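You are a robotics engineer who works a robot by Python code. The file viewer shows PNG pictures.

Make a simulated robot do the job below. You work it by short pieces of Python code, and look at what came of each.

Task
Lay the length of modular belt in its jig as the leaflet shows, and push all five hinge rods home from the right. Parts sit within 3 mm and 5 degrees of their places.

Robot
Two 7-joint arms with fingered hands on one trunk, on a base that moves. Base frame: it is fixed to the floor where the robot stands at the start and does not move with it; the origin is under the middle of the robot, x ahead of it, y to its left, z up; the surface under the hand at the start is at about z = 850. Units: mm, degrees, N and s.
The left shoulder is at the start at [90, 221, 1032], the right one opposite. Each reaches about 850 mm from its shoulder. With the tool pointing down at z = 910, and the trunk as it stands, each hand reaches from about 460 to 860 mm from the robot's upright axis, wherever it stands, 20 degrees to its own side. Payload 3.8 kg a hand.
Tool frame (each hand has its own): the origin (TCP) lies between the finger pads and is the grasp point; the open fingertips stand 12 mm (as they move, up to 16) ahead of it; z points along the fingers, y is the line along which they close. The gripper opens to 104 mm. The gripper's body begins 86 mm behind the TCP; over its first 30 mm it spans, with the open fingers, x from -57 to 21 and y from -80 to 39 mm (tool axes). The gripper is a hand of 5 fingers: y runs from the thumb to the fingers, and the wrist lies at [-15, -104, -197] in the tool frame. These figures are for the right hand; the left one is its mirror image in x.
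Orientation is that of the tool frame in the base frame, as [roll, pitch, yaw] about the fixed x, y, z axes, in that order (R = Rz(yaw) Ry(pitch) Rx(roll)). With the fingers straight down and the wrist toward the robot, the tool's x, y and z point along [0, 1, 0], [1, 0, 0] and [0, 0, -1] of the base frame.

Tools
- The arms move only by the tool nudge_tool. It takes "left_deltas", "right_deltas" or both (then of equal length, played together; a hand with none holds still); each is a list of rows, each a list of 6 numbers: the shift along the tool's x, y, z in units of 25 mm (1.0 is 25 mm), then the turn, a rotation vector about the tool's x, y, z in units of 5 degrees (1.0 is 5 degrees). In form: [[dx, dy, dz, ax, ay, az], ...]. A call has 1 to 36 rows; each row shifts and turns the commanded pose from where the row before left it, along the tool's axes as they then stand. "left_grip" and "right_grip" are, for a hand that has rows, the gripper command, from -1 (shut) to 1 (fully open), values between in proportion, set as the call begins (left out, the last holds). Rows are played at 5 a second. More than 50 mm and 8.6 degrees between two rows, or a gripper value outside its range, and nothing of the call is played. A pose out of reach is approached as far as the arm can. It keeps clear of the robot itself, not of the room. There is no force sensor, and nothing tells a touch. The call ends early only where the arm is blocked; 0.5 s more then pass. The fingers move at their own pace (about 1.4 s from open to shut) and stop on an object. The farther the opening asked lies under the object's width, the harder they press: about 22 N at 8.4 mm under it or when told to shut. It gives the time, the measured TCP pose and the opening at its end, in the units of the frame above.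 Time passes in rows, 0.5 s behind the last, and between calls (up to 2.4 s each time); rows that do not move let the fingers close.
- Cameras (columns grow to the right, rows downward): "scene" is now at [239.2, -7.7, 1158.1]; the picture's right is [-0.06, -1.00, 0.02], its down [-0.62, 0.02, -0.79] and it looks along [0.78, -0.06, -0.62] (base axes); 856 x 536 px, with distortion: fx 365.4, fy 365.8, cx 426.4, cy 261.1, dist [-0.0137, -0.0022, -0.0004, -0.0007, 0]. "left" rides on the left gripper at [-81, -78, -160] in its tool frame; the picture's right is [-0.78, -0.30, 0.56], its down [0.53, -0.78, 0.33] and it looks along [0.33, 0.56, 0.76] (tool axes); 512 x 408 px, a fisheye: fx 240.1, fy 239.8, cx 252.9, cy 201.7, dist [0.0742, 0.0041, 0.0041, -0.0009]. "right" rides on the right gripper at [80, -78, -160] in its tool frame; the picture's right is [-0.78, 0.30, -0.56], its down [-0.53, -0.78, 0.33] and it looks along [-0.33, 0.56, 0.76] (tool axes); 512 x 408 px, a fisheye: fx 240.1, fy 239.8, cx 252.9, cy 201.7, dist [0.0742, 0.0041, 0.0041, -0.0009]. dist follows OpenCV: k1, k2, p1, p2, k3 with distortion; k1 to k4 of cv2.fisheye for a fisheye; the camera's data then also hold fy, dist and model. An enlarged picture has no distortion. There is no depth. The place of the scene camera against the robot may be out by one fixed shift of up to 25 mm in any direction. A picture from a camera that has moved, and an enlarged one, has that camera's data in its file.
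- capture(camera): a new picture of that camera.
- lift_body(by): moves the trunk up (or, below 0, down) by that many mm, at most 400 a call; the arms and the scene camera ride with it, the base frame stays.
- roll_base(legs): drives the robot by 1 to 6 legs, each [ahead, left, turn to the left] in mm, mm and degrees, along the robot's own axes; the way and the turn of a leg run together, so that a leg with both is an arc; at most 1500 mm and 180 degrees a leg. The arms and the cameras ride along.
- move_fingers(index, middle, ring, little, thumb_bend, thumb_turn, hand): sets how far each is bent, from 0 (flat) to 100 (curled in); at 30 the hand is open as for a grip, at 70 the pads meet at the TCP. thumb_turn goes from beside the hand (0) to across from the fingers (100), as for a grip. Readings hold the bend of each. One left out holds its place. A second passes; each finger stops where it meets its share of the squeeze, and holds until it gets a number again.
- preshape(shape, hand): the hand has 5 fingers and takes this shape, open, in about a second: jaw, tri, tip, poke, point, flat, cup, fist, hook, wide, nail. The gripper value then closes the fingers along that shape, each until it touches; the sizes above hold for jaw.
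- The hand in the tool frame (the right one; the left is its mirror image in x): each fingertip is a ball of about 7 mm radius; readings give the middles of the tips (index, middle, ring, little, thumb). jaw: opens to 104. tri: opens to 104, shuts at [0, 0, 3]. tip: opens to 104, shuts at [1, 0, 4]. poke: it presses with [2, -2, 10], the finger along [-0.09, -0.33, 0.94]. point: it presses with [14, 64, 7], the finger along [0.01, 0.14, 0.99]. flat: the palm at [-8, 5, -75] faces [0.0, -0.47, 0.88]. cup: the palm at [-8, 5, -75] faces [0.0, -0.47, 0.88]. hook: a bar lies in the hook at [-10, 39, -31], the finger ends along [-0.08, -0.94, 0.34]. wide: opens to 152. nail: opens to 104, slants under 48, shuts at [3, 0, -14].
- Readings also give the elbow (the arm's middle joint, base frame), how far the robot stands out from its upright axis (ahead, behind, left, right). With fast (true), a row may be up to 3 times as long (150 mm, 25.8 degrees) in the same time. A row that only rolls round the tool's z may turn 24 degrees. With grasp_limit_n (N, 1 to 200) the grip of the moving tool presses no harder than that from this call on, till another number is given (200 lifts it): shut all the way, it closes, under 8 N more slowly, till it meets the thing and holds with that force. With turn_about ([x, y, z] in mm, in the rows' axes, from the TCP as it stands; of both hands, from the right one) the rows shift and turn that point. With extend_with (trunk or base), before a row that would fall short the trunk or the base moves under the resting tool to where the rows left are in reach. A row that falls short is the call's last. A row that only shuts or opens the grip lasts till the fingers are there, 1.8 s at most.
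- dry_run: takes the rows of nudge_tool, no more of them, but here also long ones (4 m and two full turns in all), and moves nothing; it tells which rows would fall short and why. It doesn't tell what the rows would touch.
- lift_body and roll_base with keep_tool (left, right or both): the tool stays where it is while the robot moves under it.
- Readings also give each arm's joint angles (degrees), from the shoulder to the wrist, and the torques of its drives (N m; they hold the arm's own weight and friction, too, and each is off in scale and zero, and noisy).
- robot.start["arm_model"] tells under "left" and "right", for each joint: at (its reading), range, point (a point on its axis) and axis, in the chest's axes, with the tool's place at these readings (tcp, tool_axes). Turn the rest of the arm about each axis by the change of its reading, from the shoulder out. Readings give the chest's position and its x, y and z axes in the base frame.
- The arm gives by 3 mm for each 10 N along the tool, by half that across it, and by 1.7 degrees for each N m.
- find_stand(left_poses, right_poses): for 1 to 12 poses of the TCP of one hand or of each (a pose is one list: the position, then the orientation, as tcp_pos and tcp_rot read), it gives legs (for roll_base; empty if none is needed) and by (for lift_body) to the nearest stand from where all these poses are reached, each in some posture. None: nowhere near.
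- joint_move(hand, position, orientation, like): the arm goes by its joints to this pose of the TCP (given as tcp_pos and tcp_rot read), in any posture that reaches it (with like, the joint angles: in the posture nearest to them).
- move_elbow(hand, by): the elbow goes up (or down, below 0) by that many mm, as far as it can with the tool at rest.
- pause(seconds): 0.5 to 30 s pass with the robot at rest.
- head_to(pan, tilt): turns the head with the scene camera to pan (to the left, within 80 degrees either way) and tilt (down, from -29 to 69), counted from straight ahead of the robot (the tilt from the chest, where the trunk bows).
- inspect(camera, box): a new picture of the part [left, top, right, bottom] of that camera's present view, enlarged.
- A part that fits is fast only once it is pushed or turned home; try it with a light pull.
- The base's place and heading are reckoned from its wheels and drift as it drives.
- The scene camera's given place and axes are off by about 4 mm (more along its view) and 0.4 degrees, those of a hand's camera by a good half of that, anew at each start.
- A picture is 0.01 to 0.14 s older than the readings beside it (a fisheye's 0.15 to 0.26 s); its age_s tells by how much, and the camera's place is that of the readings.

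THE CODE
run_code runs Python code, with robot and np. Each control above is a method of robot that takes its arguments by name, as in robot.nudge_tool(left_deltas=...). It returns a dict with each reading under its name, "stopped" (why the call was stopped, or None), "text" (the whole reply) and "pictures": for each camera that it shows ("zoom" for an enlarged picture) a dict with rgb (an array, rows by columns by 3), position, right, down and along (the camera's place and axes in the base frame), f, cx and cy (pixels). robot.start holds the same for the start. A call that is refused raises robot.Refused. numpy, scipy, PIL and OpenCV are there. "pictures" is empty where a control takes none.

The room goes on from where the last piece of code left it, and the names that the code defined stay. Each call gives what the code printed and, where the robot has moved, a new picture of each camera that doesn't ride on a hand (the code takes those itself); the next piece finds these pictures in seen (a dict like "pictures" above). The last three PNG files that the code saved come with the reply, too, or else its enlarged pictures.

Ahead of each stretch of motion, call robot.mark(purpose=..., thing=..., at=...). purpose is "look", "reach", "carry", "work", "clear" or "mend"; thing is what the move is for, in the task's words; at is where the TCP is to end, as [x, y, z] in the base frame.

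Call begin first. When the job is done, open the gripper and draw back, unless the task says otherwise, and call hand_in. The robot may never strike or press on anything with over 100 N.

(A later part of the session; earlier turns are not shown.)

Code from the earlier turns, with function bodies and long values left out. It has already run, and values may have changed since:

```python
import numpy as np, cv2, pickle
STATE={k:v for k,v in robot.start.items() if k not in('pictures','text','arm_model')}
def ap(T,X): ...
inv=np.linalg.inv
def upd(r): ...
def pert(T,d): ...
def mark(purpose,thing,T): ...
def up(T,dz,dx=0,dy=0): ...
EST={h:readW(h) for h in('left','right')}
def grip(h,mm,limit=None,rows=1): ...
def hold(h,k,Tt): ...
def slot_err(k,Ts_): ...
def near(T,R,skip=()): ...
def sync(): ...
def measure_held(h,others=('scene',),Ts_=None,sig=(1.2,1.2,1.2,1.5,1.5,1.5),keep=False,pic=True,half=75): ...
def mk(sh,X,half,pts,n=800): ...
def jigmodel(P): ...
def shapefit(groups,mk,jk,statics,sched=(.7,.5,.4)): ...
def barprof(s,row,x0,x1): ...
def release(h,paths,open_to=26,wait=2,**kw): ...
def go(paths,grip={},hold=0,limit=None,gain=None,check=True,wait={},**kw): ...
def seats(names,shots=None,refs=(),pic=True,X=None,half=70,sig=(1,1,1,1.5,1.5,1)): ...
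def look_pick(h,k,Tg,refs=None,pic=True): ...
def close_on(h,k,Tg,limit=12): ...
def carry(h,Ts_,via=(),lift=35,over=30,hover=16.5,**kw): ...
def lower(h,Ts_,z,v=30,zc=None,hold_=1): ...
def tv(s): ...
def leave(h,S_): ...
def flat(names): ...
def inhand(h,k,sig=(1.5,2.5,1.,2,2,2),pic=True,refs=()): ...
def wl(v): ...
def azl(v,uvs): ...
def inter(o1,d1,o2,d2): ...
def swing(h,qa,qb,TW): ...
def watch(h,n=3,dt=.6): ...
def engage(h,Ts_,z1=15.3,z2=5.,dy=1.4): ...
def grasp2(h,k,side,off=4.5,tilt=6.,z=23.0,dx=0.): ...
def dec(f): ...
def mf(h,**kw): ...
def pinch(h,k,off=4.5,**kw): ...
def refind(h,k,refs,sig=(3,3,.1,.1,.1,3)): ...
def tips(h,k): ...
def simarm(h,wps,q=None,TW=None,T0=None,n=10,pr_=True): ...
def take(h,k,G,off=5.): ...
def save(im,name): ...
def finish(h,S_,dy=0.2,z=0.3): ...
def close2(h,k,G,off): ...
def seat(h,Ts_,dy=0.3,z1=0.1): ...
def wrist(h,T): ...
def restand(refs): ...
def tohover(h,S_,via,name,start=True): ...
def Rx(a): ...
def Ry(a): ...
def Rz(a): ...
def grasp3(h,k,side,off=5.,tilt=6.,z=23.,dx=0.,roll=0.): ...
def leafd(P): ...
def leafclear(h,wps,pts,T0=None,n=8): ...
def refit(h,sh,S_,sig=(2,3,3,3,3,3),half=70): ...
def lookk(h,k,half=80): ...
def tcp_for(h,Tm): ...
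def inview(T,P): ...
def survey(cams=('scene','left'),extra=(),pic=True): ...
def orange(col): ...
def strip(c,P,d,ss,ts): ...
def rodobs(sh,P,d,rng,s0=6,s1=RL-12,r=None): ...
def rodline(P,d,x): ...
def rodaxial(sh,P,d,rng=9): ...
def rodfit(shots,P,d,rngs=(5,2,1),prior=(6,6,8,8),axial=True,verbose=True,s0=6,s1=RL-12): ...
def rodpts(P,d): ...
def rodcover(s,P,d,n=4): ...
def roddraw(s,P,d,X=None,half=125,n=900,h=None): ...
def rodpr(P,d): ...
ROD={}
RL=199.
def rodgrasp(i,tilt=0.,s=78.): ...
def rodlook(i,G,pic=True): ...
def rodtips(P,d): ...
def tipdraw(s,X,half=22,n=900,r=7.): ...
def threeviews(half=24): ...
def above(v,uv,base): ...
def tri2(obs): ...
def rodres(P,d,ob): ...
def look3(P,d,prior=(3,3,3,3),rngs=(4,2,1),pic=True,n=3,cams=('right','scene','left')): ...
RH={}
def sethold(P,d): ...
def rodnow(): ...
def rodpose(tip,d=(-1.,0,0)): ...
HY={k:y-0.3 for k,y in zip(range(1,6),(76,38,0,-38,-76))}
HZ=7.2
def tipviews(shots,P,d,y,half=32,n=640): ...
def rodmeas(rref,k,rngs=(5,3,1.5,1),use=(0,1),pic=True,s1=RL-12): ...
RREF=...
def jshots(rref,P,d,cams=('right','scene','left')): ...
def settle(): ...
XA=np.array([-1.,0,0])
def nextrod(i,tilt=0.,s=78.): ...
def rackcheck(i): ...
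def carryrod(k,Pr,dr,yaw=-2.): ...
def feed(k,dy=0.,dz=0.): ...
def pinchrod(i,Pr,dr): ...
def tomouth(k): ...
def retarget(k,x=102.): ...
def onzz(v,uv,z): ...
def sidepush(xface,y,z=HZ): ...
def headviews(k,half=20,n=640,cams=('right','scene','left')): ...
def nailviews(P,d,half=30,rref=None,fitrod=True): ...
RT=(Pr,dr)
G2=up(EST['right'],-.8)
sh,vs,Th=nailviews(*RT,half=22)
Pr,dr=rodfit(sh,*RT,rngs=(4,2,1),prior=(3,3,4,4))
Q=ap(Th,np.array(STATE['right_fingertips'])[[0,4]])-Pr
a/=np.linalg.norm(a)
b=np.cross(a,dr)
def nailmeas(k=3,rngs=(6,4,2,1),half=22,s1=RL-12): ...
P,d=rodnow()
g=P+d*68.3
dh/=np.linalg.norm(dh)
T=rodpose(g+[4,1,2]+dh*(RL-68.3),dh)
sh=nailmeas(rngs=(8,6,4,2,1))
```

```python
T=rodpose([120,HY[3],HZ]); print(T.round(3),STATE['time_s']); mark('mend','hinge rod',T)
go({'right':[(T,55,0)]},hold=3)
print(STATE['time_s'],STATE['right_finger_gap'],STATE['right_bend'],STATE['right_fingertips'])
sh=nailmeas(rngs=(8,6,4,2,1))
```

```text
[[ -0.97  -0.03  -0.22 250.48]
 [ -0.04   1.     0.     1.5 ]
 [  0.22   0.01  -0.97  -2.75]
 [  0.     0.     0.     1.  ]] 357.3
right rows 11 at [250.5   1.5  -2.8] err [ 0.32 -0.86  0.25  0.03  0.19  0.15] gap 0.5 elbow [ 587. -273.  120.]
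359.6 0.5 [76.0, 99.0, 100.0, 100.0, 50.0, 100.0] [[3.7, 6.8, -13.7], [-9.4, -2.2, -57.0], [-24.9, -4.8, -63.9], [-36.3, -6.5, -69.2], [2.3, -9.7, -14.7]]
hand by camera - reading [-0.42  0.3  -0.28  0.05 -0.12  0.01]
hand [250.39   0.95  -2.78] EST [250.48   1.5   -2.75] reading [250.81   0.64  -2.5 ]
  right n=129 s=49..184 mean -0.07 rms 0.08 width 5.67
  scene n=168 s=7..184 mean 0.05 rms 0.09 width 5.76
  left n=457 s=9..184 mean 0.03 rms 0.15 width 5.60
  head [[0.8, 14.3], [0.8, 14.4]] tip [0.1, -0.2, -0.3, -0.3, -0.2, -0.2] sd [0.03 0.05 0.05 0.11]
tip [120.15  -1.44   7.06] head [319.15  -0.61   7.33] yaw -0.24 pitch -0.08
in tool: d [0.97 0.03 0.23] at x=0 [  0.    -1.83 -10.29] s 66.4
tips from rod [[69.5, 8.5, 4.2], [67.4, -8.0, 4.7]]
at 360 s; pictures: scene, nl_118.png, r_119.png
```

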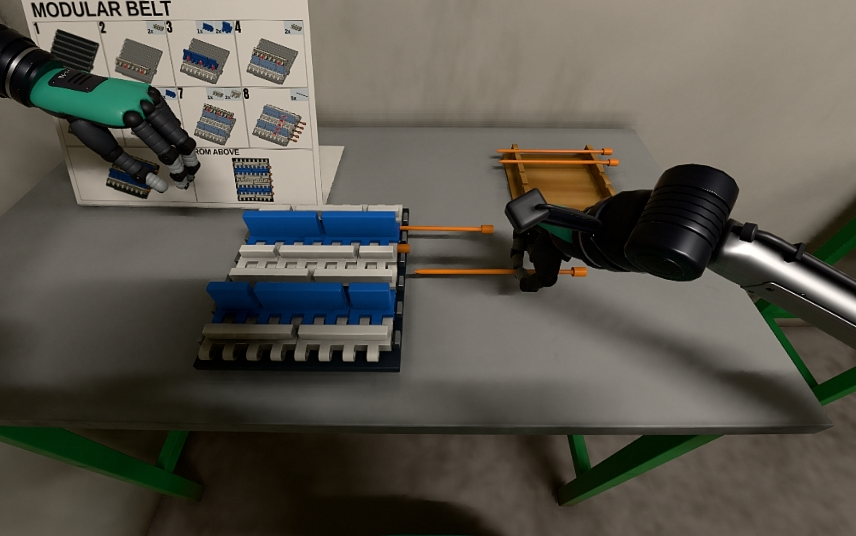

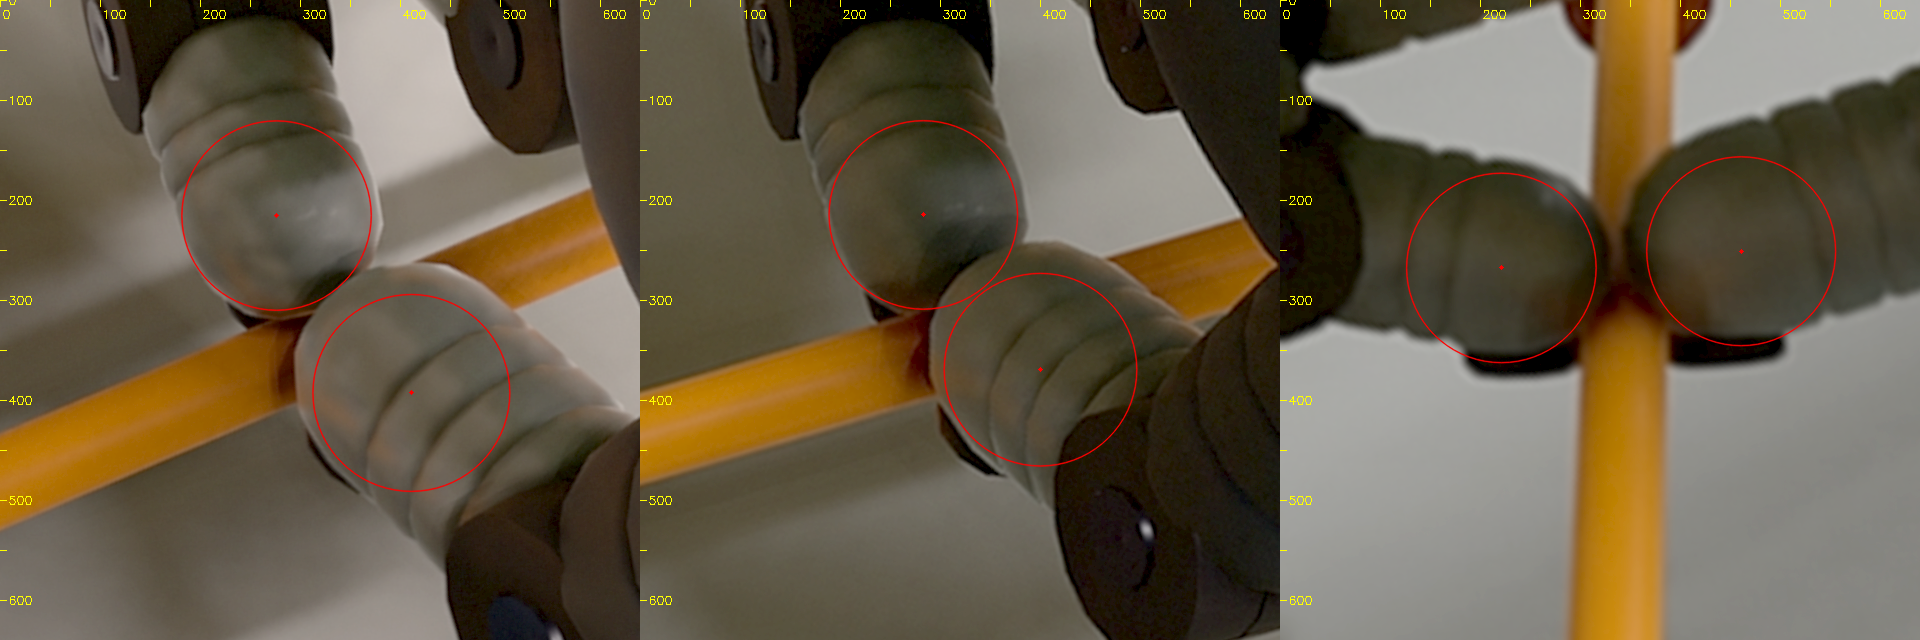

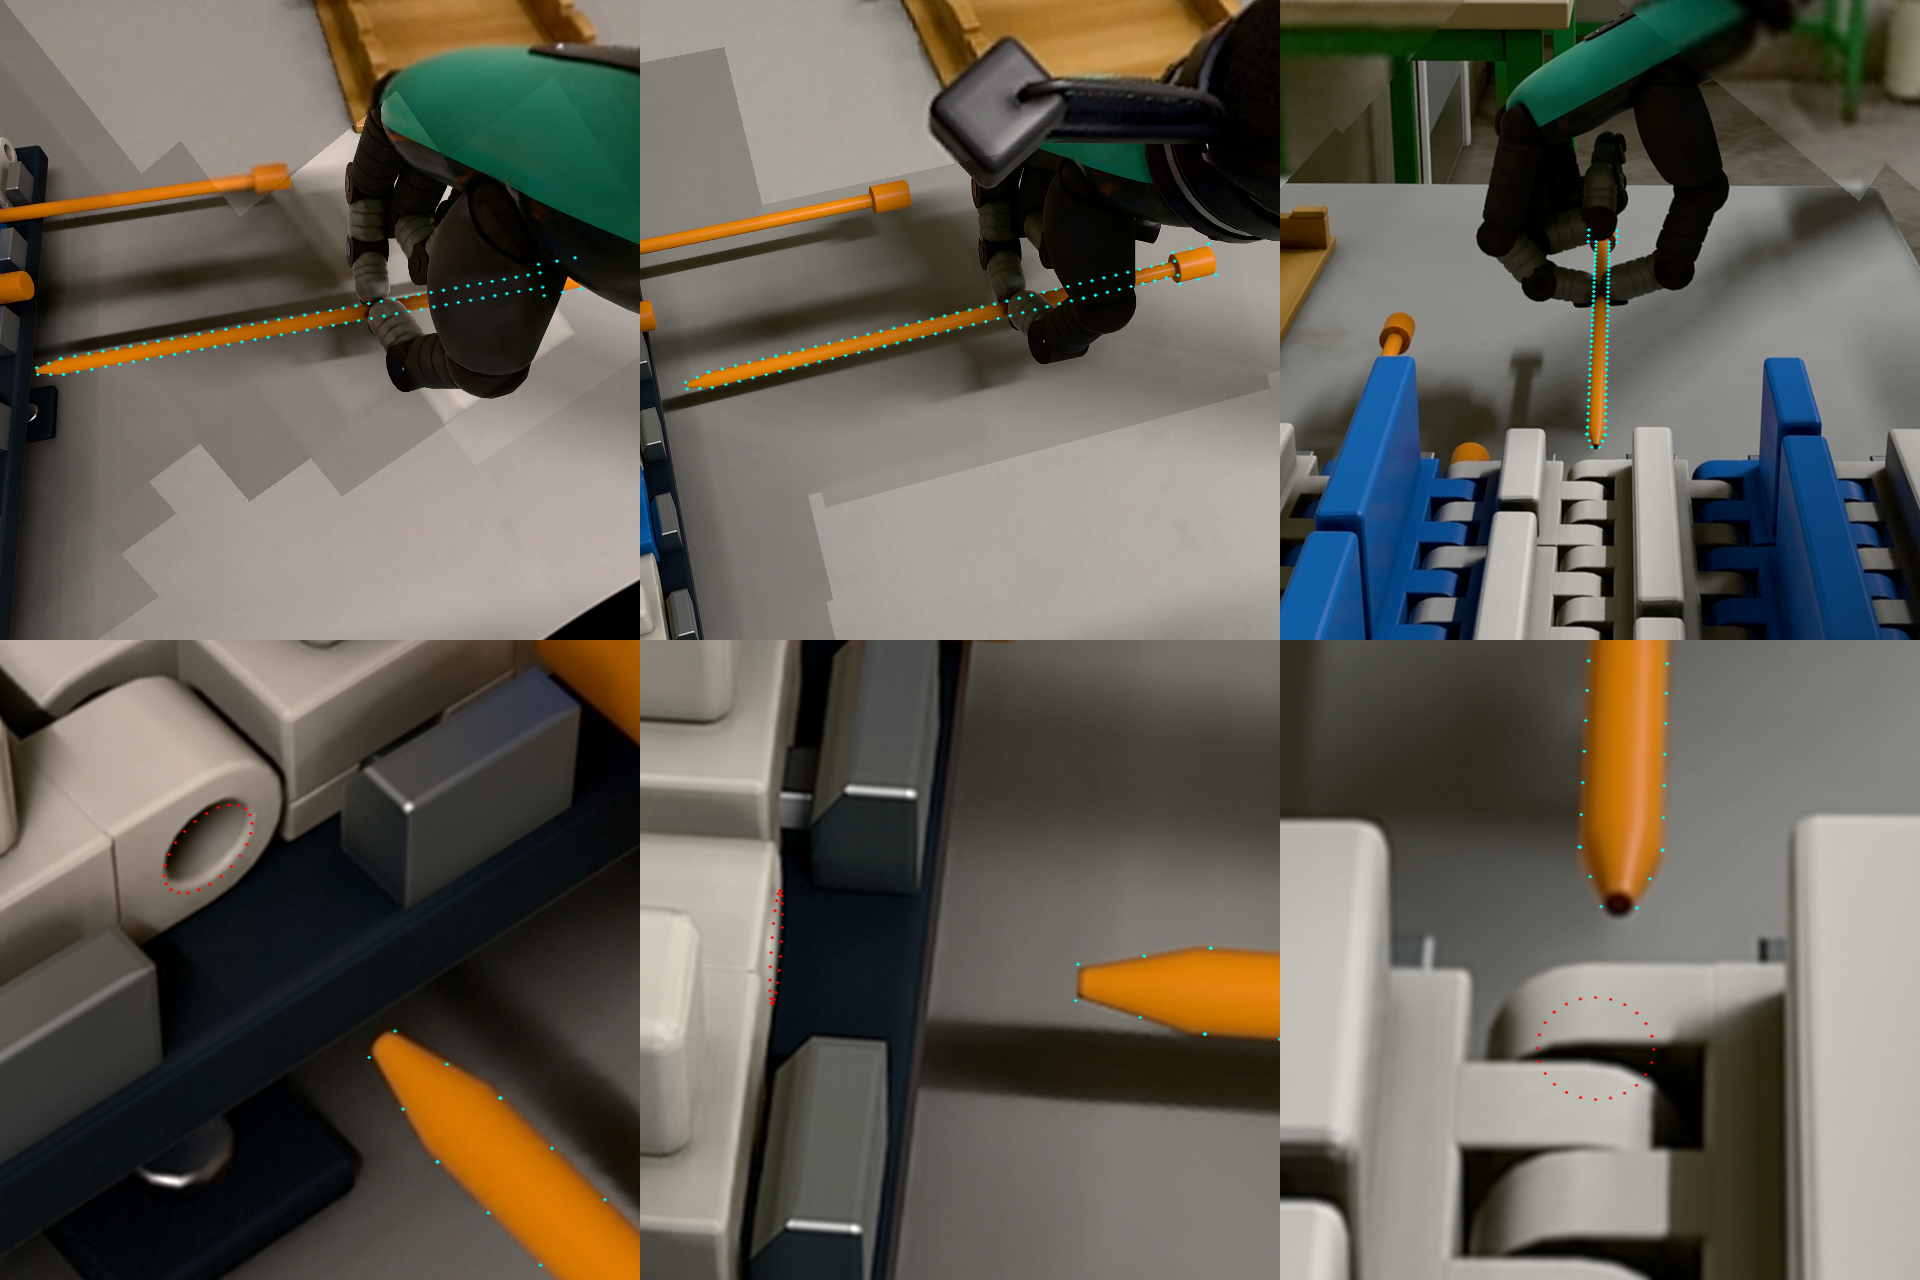

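```python
y=HY[3]+.1; T=rodpose([72,y,HZ+.1]); mark('work','hinge rod',T)
go({'right':[(rodpose([110,y,HZ+.1]),25,3),(rodpose([94,y,HZ+.1]),16,2),(T,25,0)]},hold=3)
print(STATE['time_s'],STATE['right_finger_gap'],STATE['right_bend'],STATE['right_fingertips'])
sh=nailmeas(rngs=(4,2,1),s1=160)
```

```text
right rows 16 at [202.2   1.6  -2.7] err [ 0.04 -0.56 -1.69  0.05  0.05  0.33] gap 0.5 elbow [ 549. -245.   98.]
362.9 0.5 [76.0, 99.0, 100.0, 100.0, 50.0, 100.0] [[3.5, 5.1, -14.5], [-9.4, -2.2, -57.0], [-24.9, -4.8, -63.9], [-36.3, -6.5, -69.2], [2.3, -9.7, -14.7]]
hand by camera - reading [-0.12  1.17  1.43  0.04 -0.16 -0.03]
hand [202.15   2.24  -2.97] EST [202.23   1.62  -2.71] reading [202.28   1.07  -4.4 ]
  right n=111 s=49..157 mean -0.47 rms 0.49 width 5.72
  scene n=184 s=7..157 mean 0.16 rms 0.18 width 5.76
  left n=411 s=9..157 mean 0.08 rms 0.14 width 5.60
  head [[0.9, 14.9]] tip [] sd [0.03 0.06 0.06 0.13]
tip [71.01 -0.54  6.82] head [270.01   0.22   6.65] yaw -0.22 pitch 0.05
in tool: d [0.97 0.03 0.22] at x=0 [ 0.   -2.26 -9.95] s 65.5
tips from rod [[68.2, 7.2, 5.3], [66.5, -7.5, 5.1]]
at 363 s; pictures: scene, nl_120.png, r_121.png
```

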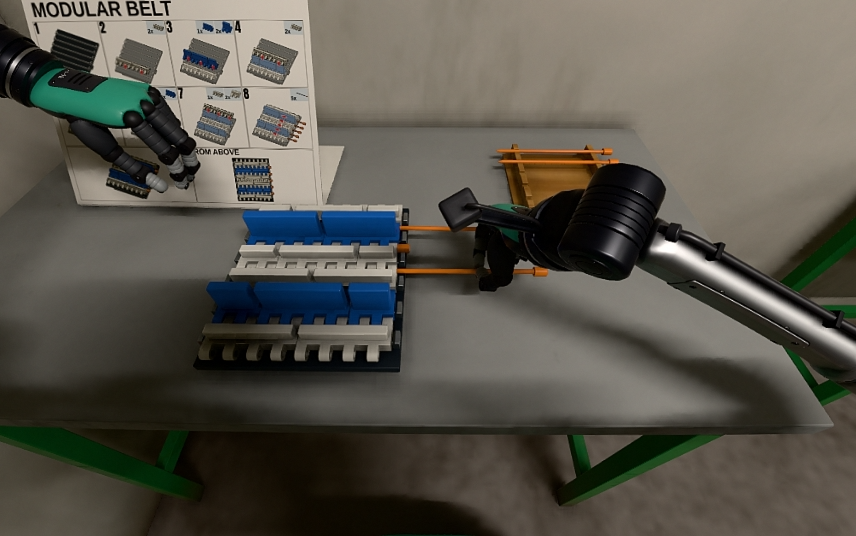

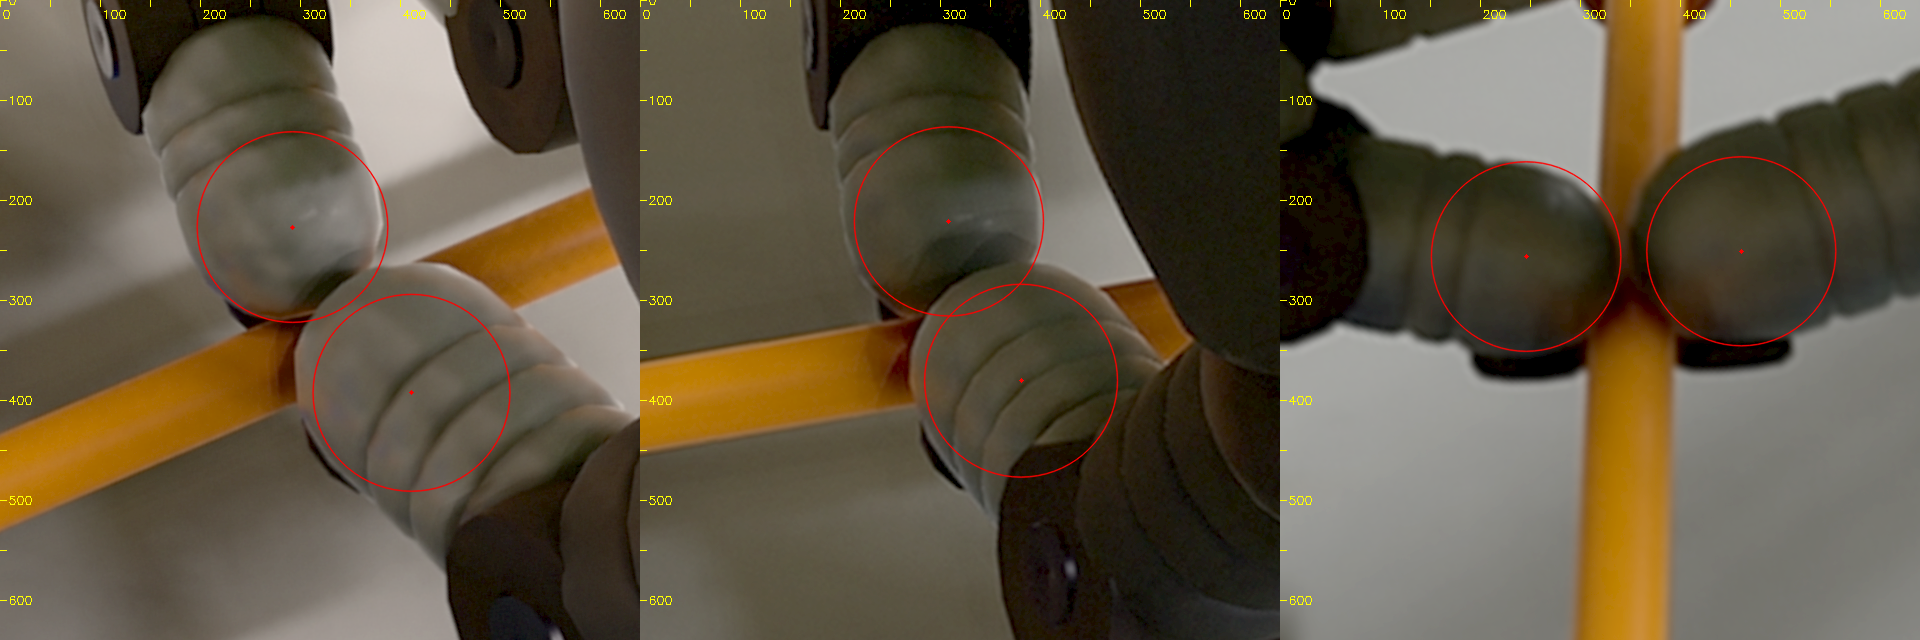

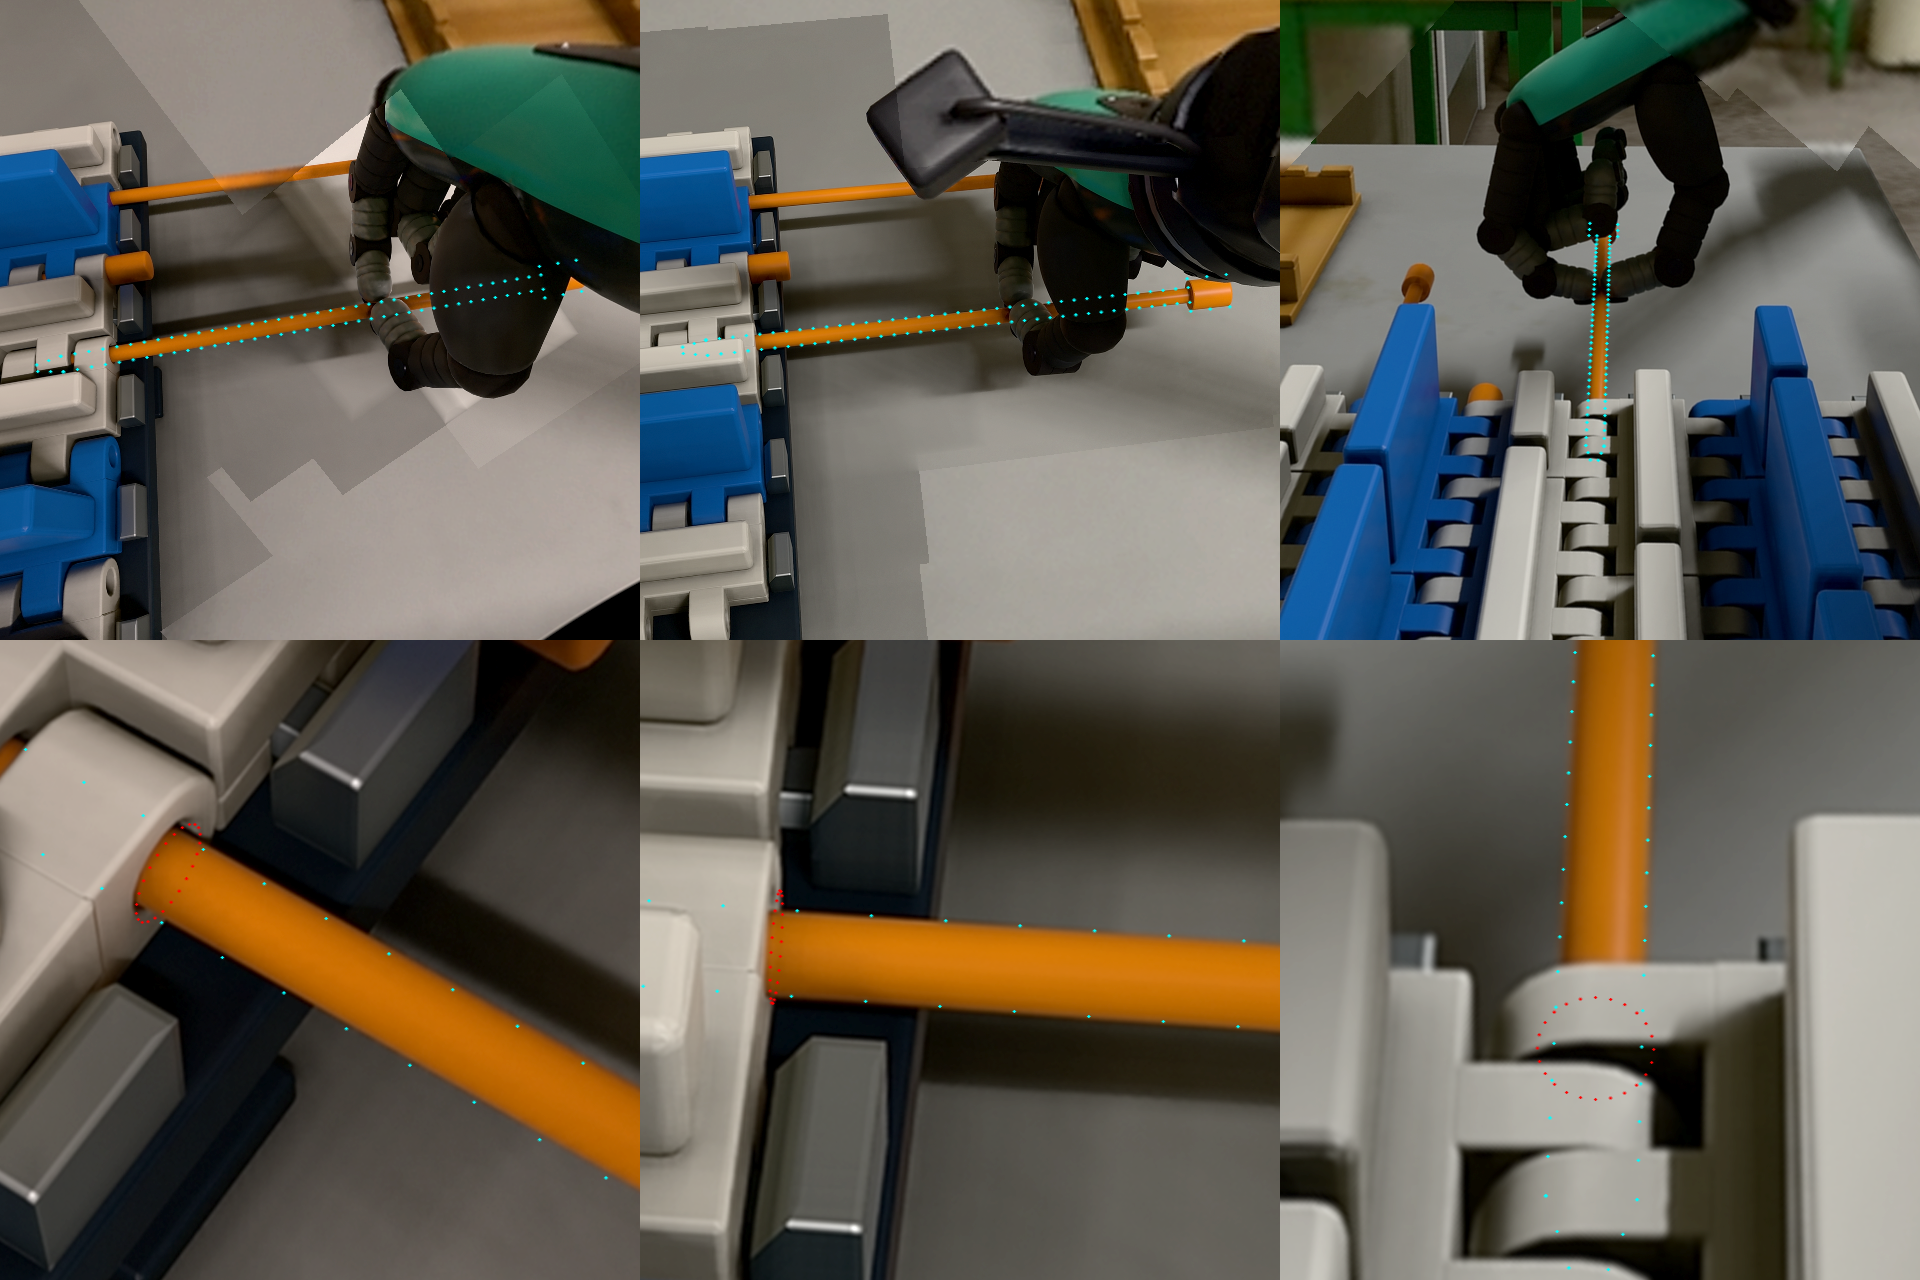

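```python
T=rodpose([4,y,HZ]); mark('work','hinge rod',T); print(T[:3,3])
go({'right':[(rodpose([62,y,HZ]),25,3),(T,35,0)]},hold=3)
print(STATE['time_s'],STATE['right_finger_gap'],STATE['right_bend'],STATE['right_fingertips'])
sh=nailmeas(rngs=(4,2,1),s1=95)
```

```text
[135.16   2.06  -2.48]
right rows 14 at [135.2   2.1  -2.5] err [ 0.98 -0.64 -0.52 -0.06  0.   -0.23] gap 0.5 elbow [ 491. -208.   84.]
365.8 0.5 [76.0, 99.0, 100.0, 100.0, 50.0, 100.0] [[3.5, 5.1, -14.5], [-9.4, -2.2, -57.0], [-24.9, -4.8, -63.9], [-36.3, -6.5, -69.2], [2.3, -9.7, -14.7]]
hand by camera - reading [-0.68  0.92  0.1   0.21  0.13 -0.01]
hand [135.45   2.34  -2.9 ] EST [135.16   2.06  -2.48] reading [136.14   1.42  -3.  ]
  right n=42 s=49..92 mean -0.00 rms 0.17 width 5.92
  scene n=88 s=9..92 mean 0.01 rms 0.07 width 5.79
  left n=196 s=9..92 mean -0.01 rms 0.18 width 5.64
  head [[0.1, 15.1]] tip [] sd [0.05 0.09 0.09 0.18]
tip [4.26 0.33 7.12] head [203.26   0.15   7.93] yaw 0.05 pitch -0.23
in tool: d [0.97 0.03 0.23] at x=0 [  0.    -2.1  -10.86] s 65.3
tips from rod [[68.1, 7.1, 4.4], [66.4, -7.7, 4.2]]
at 366 s; pictures: scene, nl_122.png, r_123.png
```

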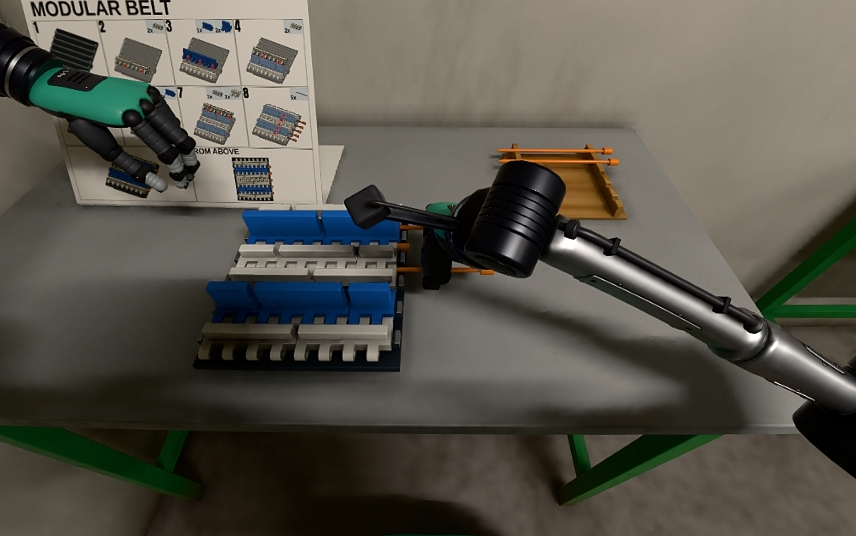

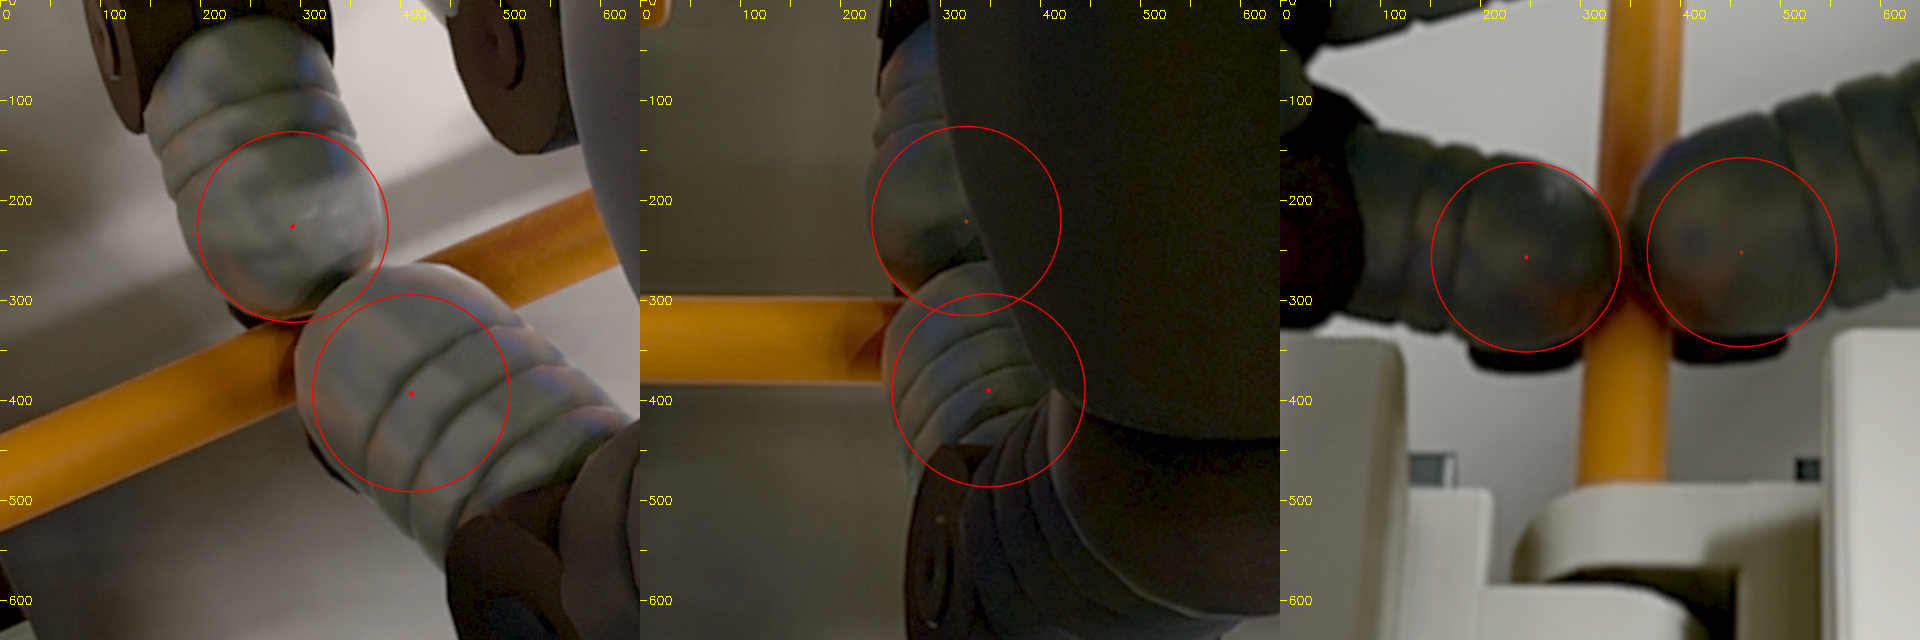

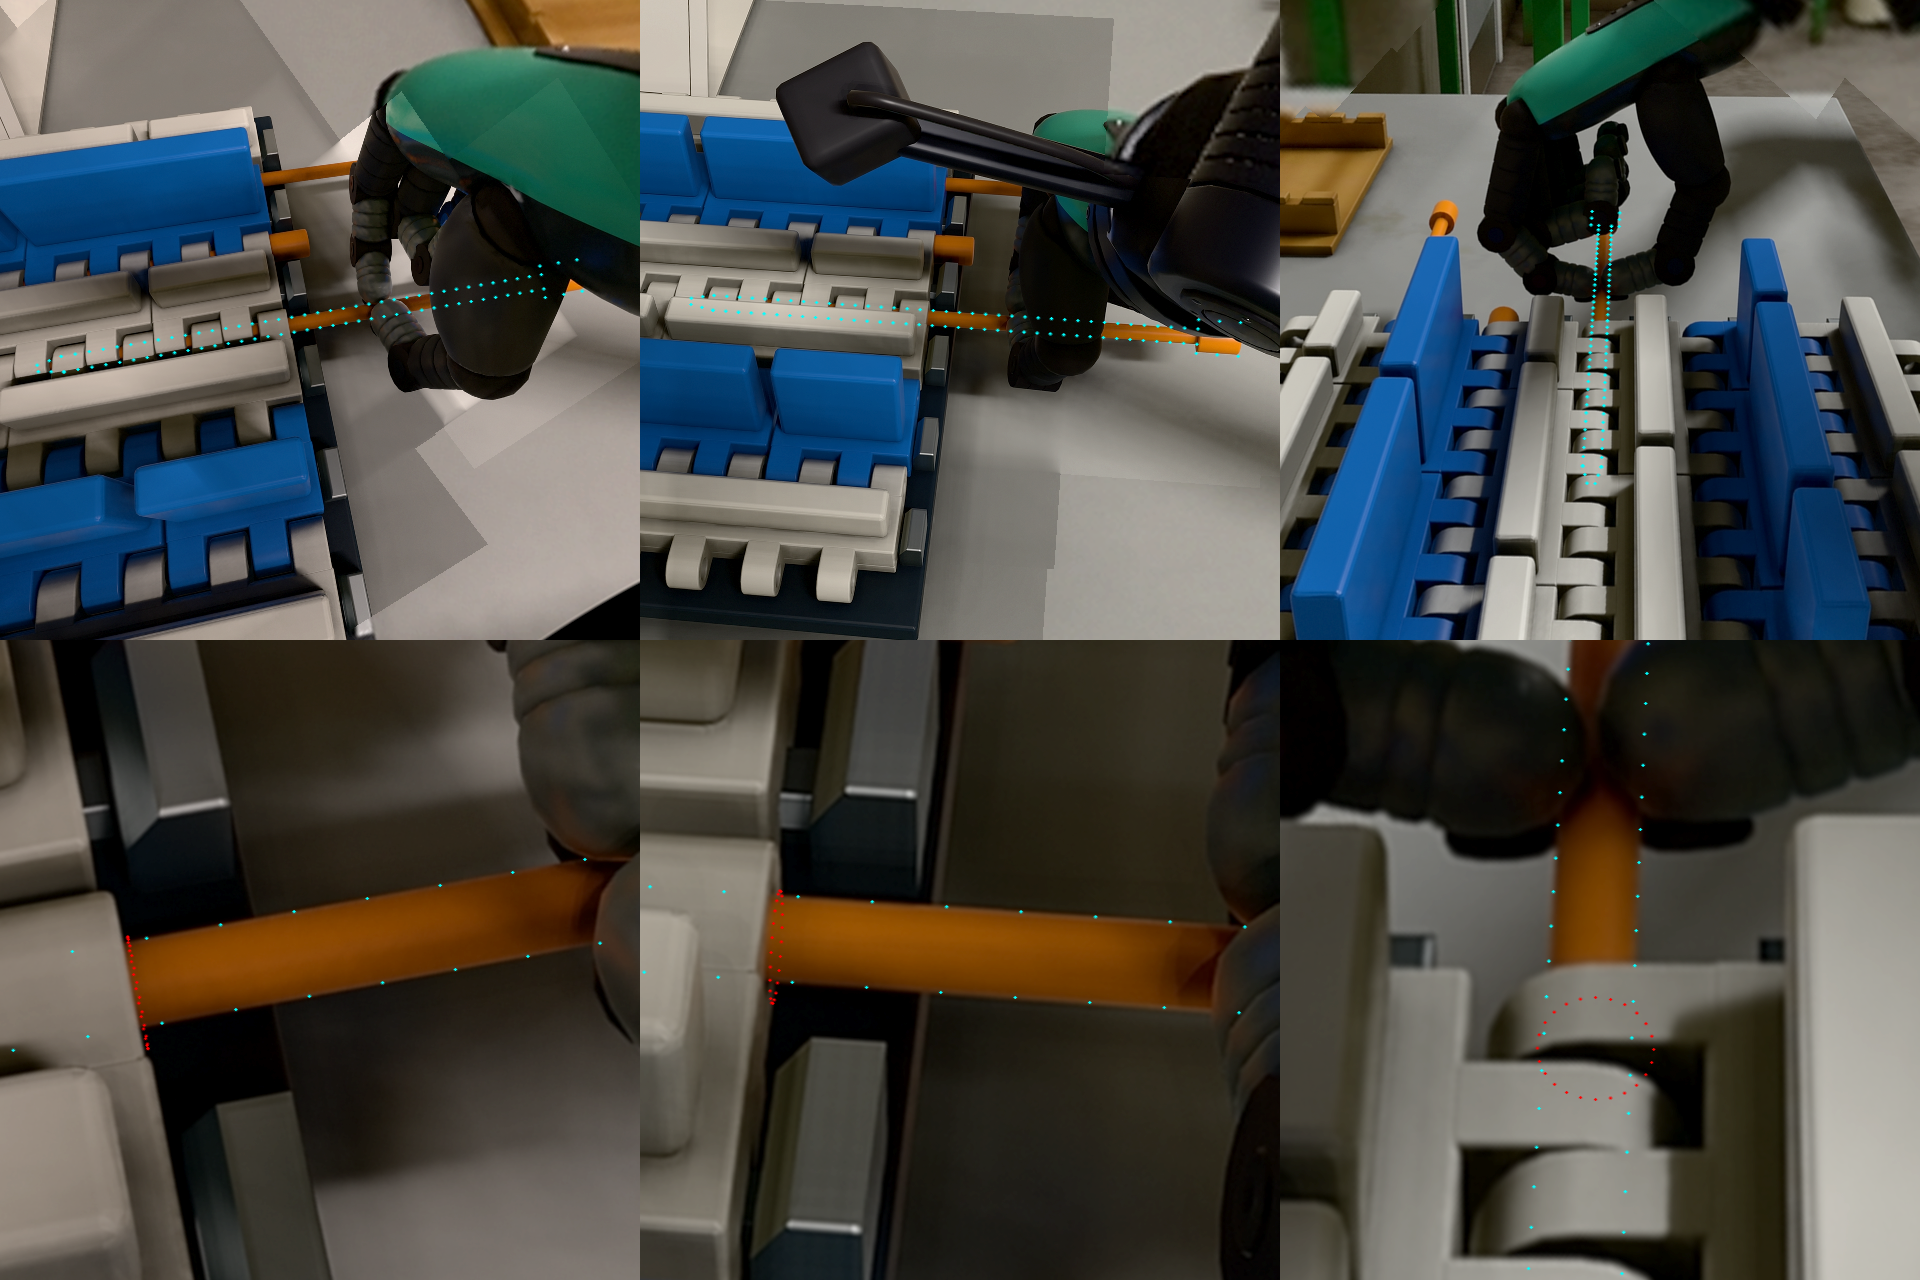

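```python
ROD[4]=(np.array([460.,272.3,-17.5]),XA); RTOOL=np.array([0,0.2,2.6])
G=rodgrasp(4,0.,s=74.); E=EST['right']; A=up(E,32,4,0); H=up(G,34)
mark('clear','hinge rod',A)
go({'right':[(A,70,0)]},grip={'right':16},wait={'right':2})
mark('reach','hinge rod',G)
go({'right':[(up(H,12,-30,-30),200,25),(H,120,0)]})
upd(robot.preshape(shape='tri',hand='right')); print(STATE['right_finger_gap'],STATE['right_fingertips'])
go({'right':[(up(G,20),14,2),(up(G,8),40,3),(G,25,0)]},grip={'right':18},hold=3)
Pr,dr,s3=rackcheck(4)
```

```text
right rows 6 at [139.5   2.3  29.1] err [ 0.38  0.35 -0.2  -0.21 -0.13  0.01] gap 16.2 elbow [ 491. -201.   93.]
right rows 13 at [386.  272.1  19.1] err [ 0.15  0.18 -1.1  -0.5   0.1   0.21] gap 16.2 elbow [ 479. -150.  174.]
95.0 [[8.3, 56.8, 3.4], [-9.6, 52.1, 4.2], [-24.6, -6.7, -55.7], [-36.6, -8.4, -62.1], [1.0, -58.2, 1.9]]
right rows 13 at [386.  272.1 -14.9] err [ 0.27 -0.85 -0.5  -0.2  -0.    0.11] gap 19.9 elbow [ 473. -154.  163.]
  right n=118 s=52..184 mean -0.01 rms 0.07 width 5.86
  scene n=188 s=7..184 mean 0.00 rms 0.24 width 5.85
  left n=147 s=24..164 mean 0.13 rms 0.30 width 5.84
  head [[-0.4, 14.2], [-0.4, 14.6], [-0.4, 14.2], [-0.3, 14.5]] tip [-0.8, -1.4] sd [0.05 0.05 0.13 0.12]
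tip [261.4  274.27 -18.97] head [460.4  273.78 -18.64] yaw 0.14 pitch -0.10
tips from rod (s, side, up) [[84.2, 14.2, 0.1], [65.4, 12.8, 0.7], [74.4, -18.9, 1.0]]
reading [386.3 271.2 -15.4] EST [386.  272.1 -14.9] 19.9 [[9.8, 16.1, 3.8], [-9.0, 14.6, 3.1], [-25.4, -6.6, -54.7], [-36.6, -8.4, -62.1], [0.0, -17.0, 2.9]]
at 375 s; pictures: scene, tp_124.png
```

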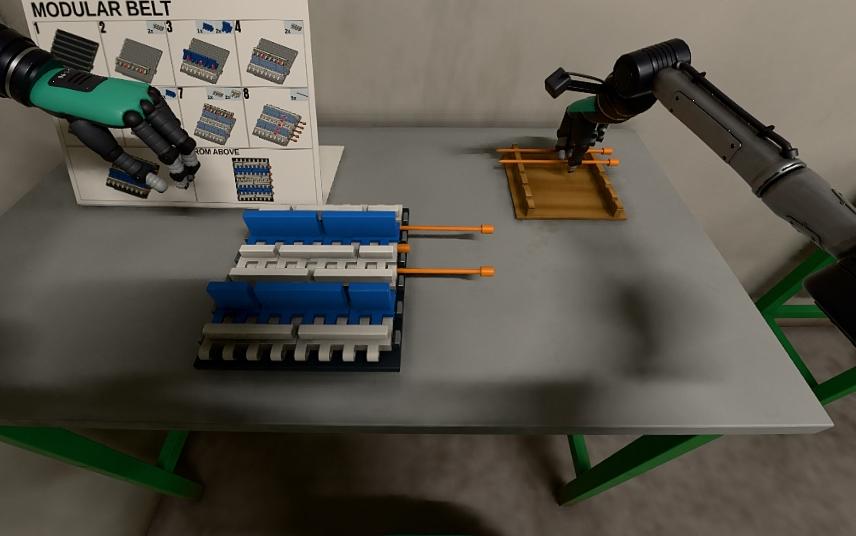

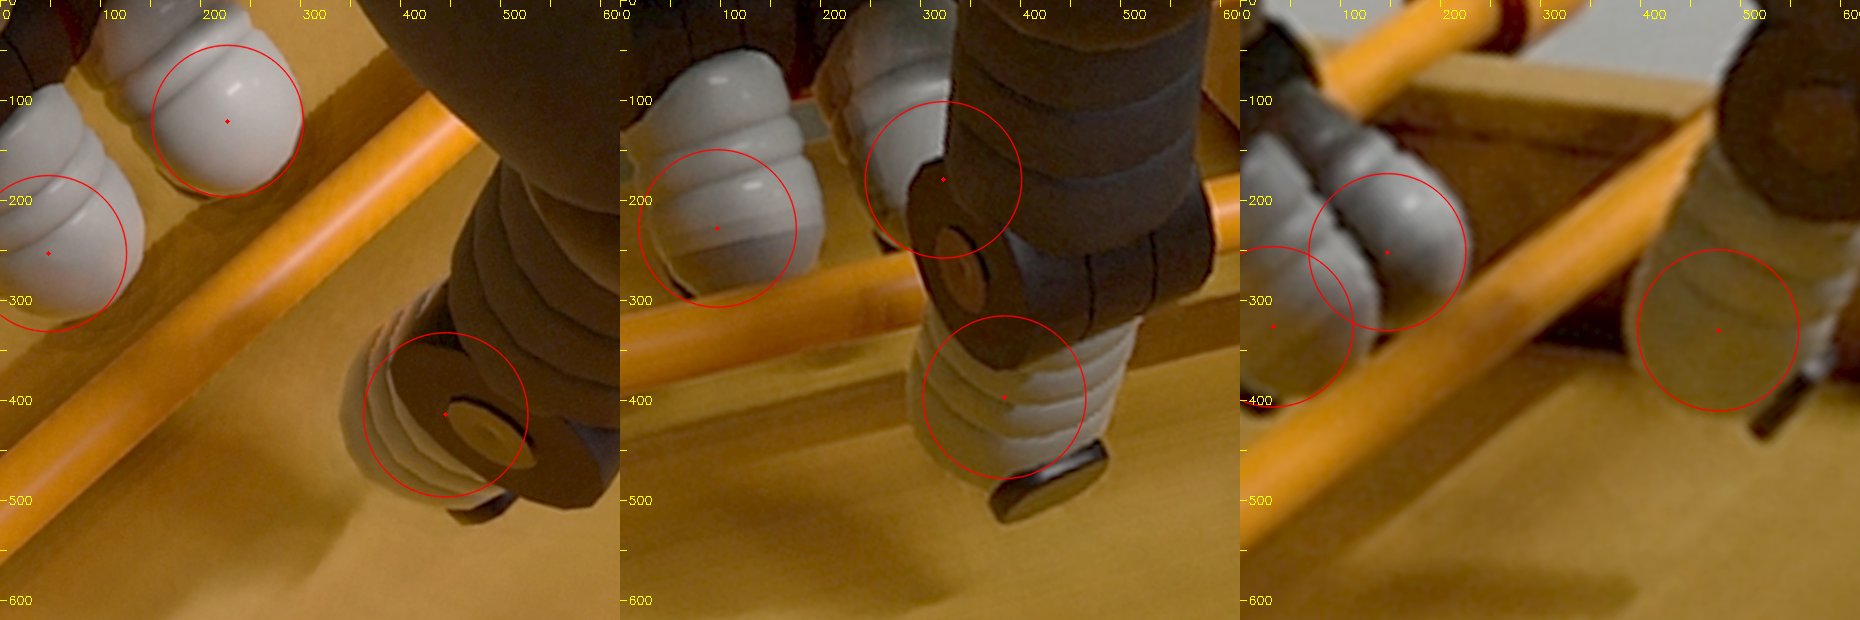

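```python
EST['right']=pert(EST['right'],[0.2,-.9,-.2,0,0,0])
grip('right',0,limit=5,rows=4)
Pr,dr,s3=rackcheck(4); print(STATE['right_bend'])
```

```text
t 377.5 gap 2.5 [69.0, 69.0, 100.0, 100.0, 68.0, 100.0] [[8.5, 7.4, 3.4], [-9.3, 6.9, 4.9], [-25.1, -6.7, -63.0], [-35.8, -6.7, -68.0], [-0.6, -9.8, 1.8]]
  right n=114 s=59..184 mean 0.02 rms 0.20 width 5.86
  scene n=199 s=7..184 mean 0.03 rms 0.20 width 5.80
  left n=147 s=29..169 mean 0.00 rms 0.23 width 5.67
  head [[1.0, 14.1], [1.0, 14.4], [1.0, 14.4]] tip [-1.0, -1.0] sd [0.06 0.05 0.15 0.14]
tip [260.05 272.05 -16.72] head [459.05 270.88 -17.5 ] yaw 0.34 pitch 0.23
tips from rod (s, side, up) [[81.4, 7.2, -1.3], [63.6, 6.8, -2.7], [72.2, -9.9, 0.3]]
reading [387.  271.5 -15.9] EST [386.2 271.2 -15.1] 2.5 [[8.5, 7.4, 3.4], [-9.3, 6.9, 4.9], [-25.1, -6.7, -63.0], [-35.8, -6.7, -68.0], [-0.6, -9.8, 1.8]]
[69.0, 69.0, 100.0, 100.0, 68.0, 100.0]
at 378 s; pictures: scene, tp_125.png
```

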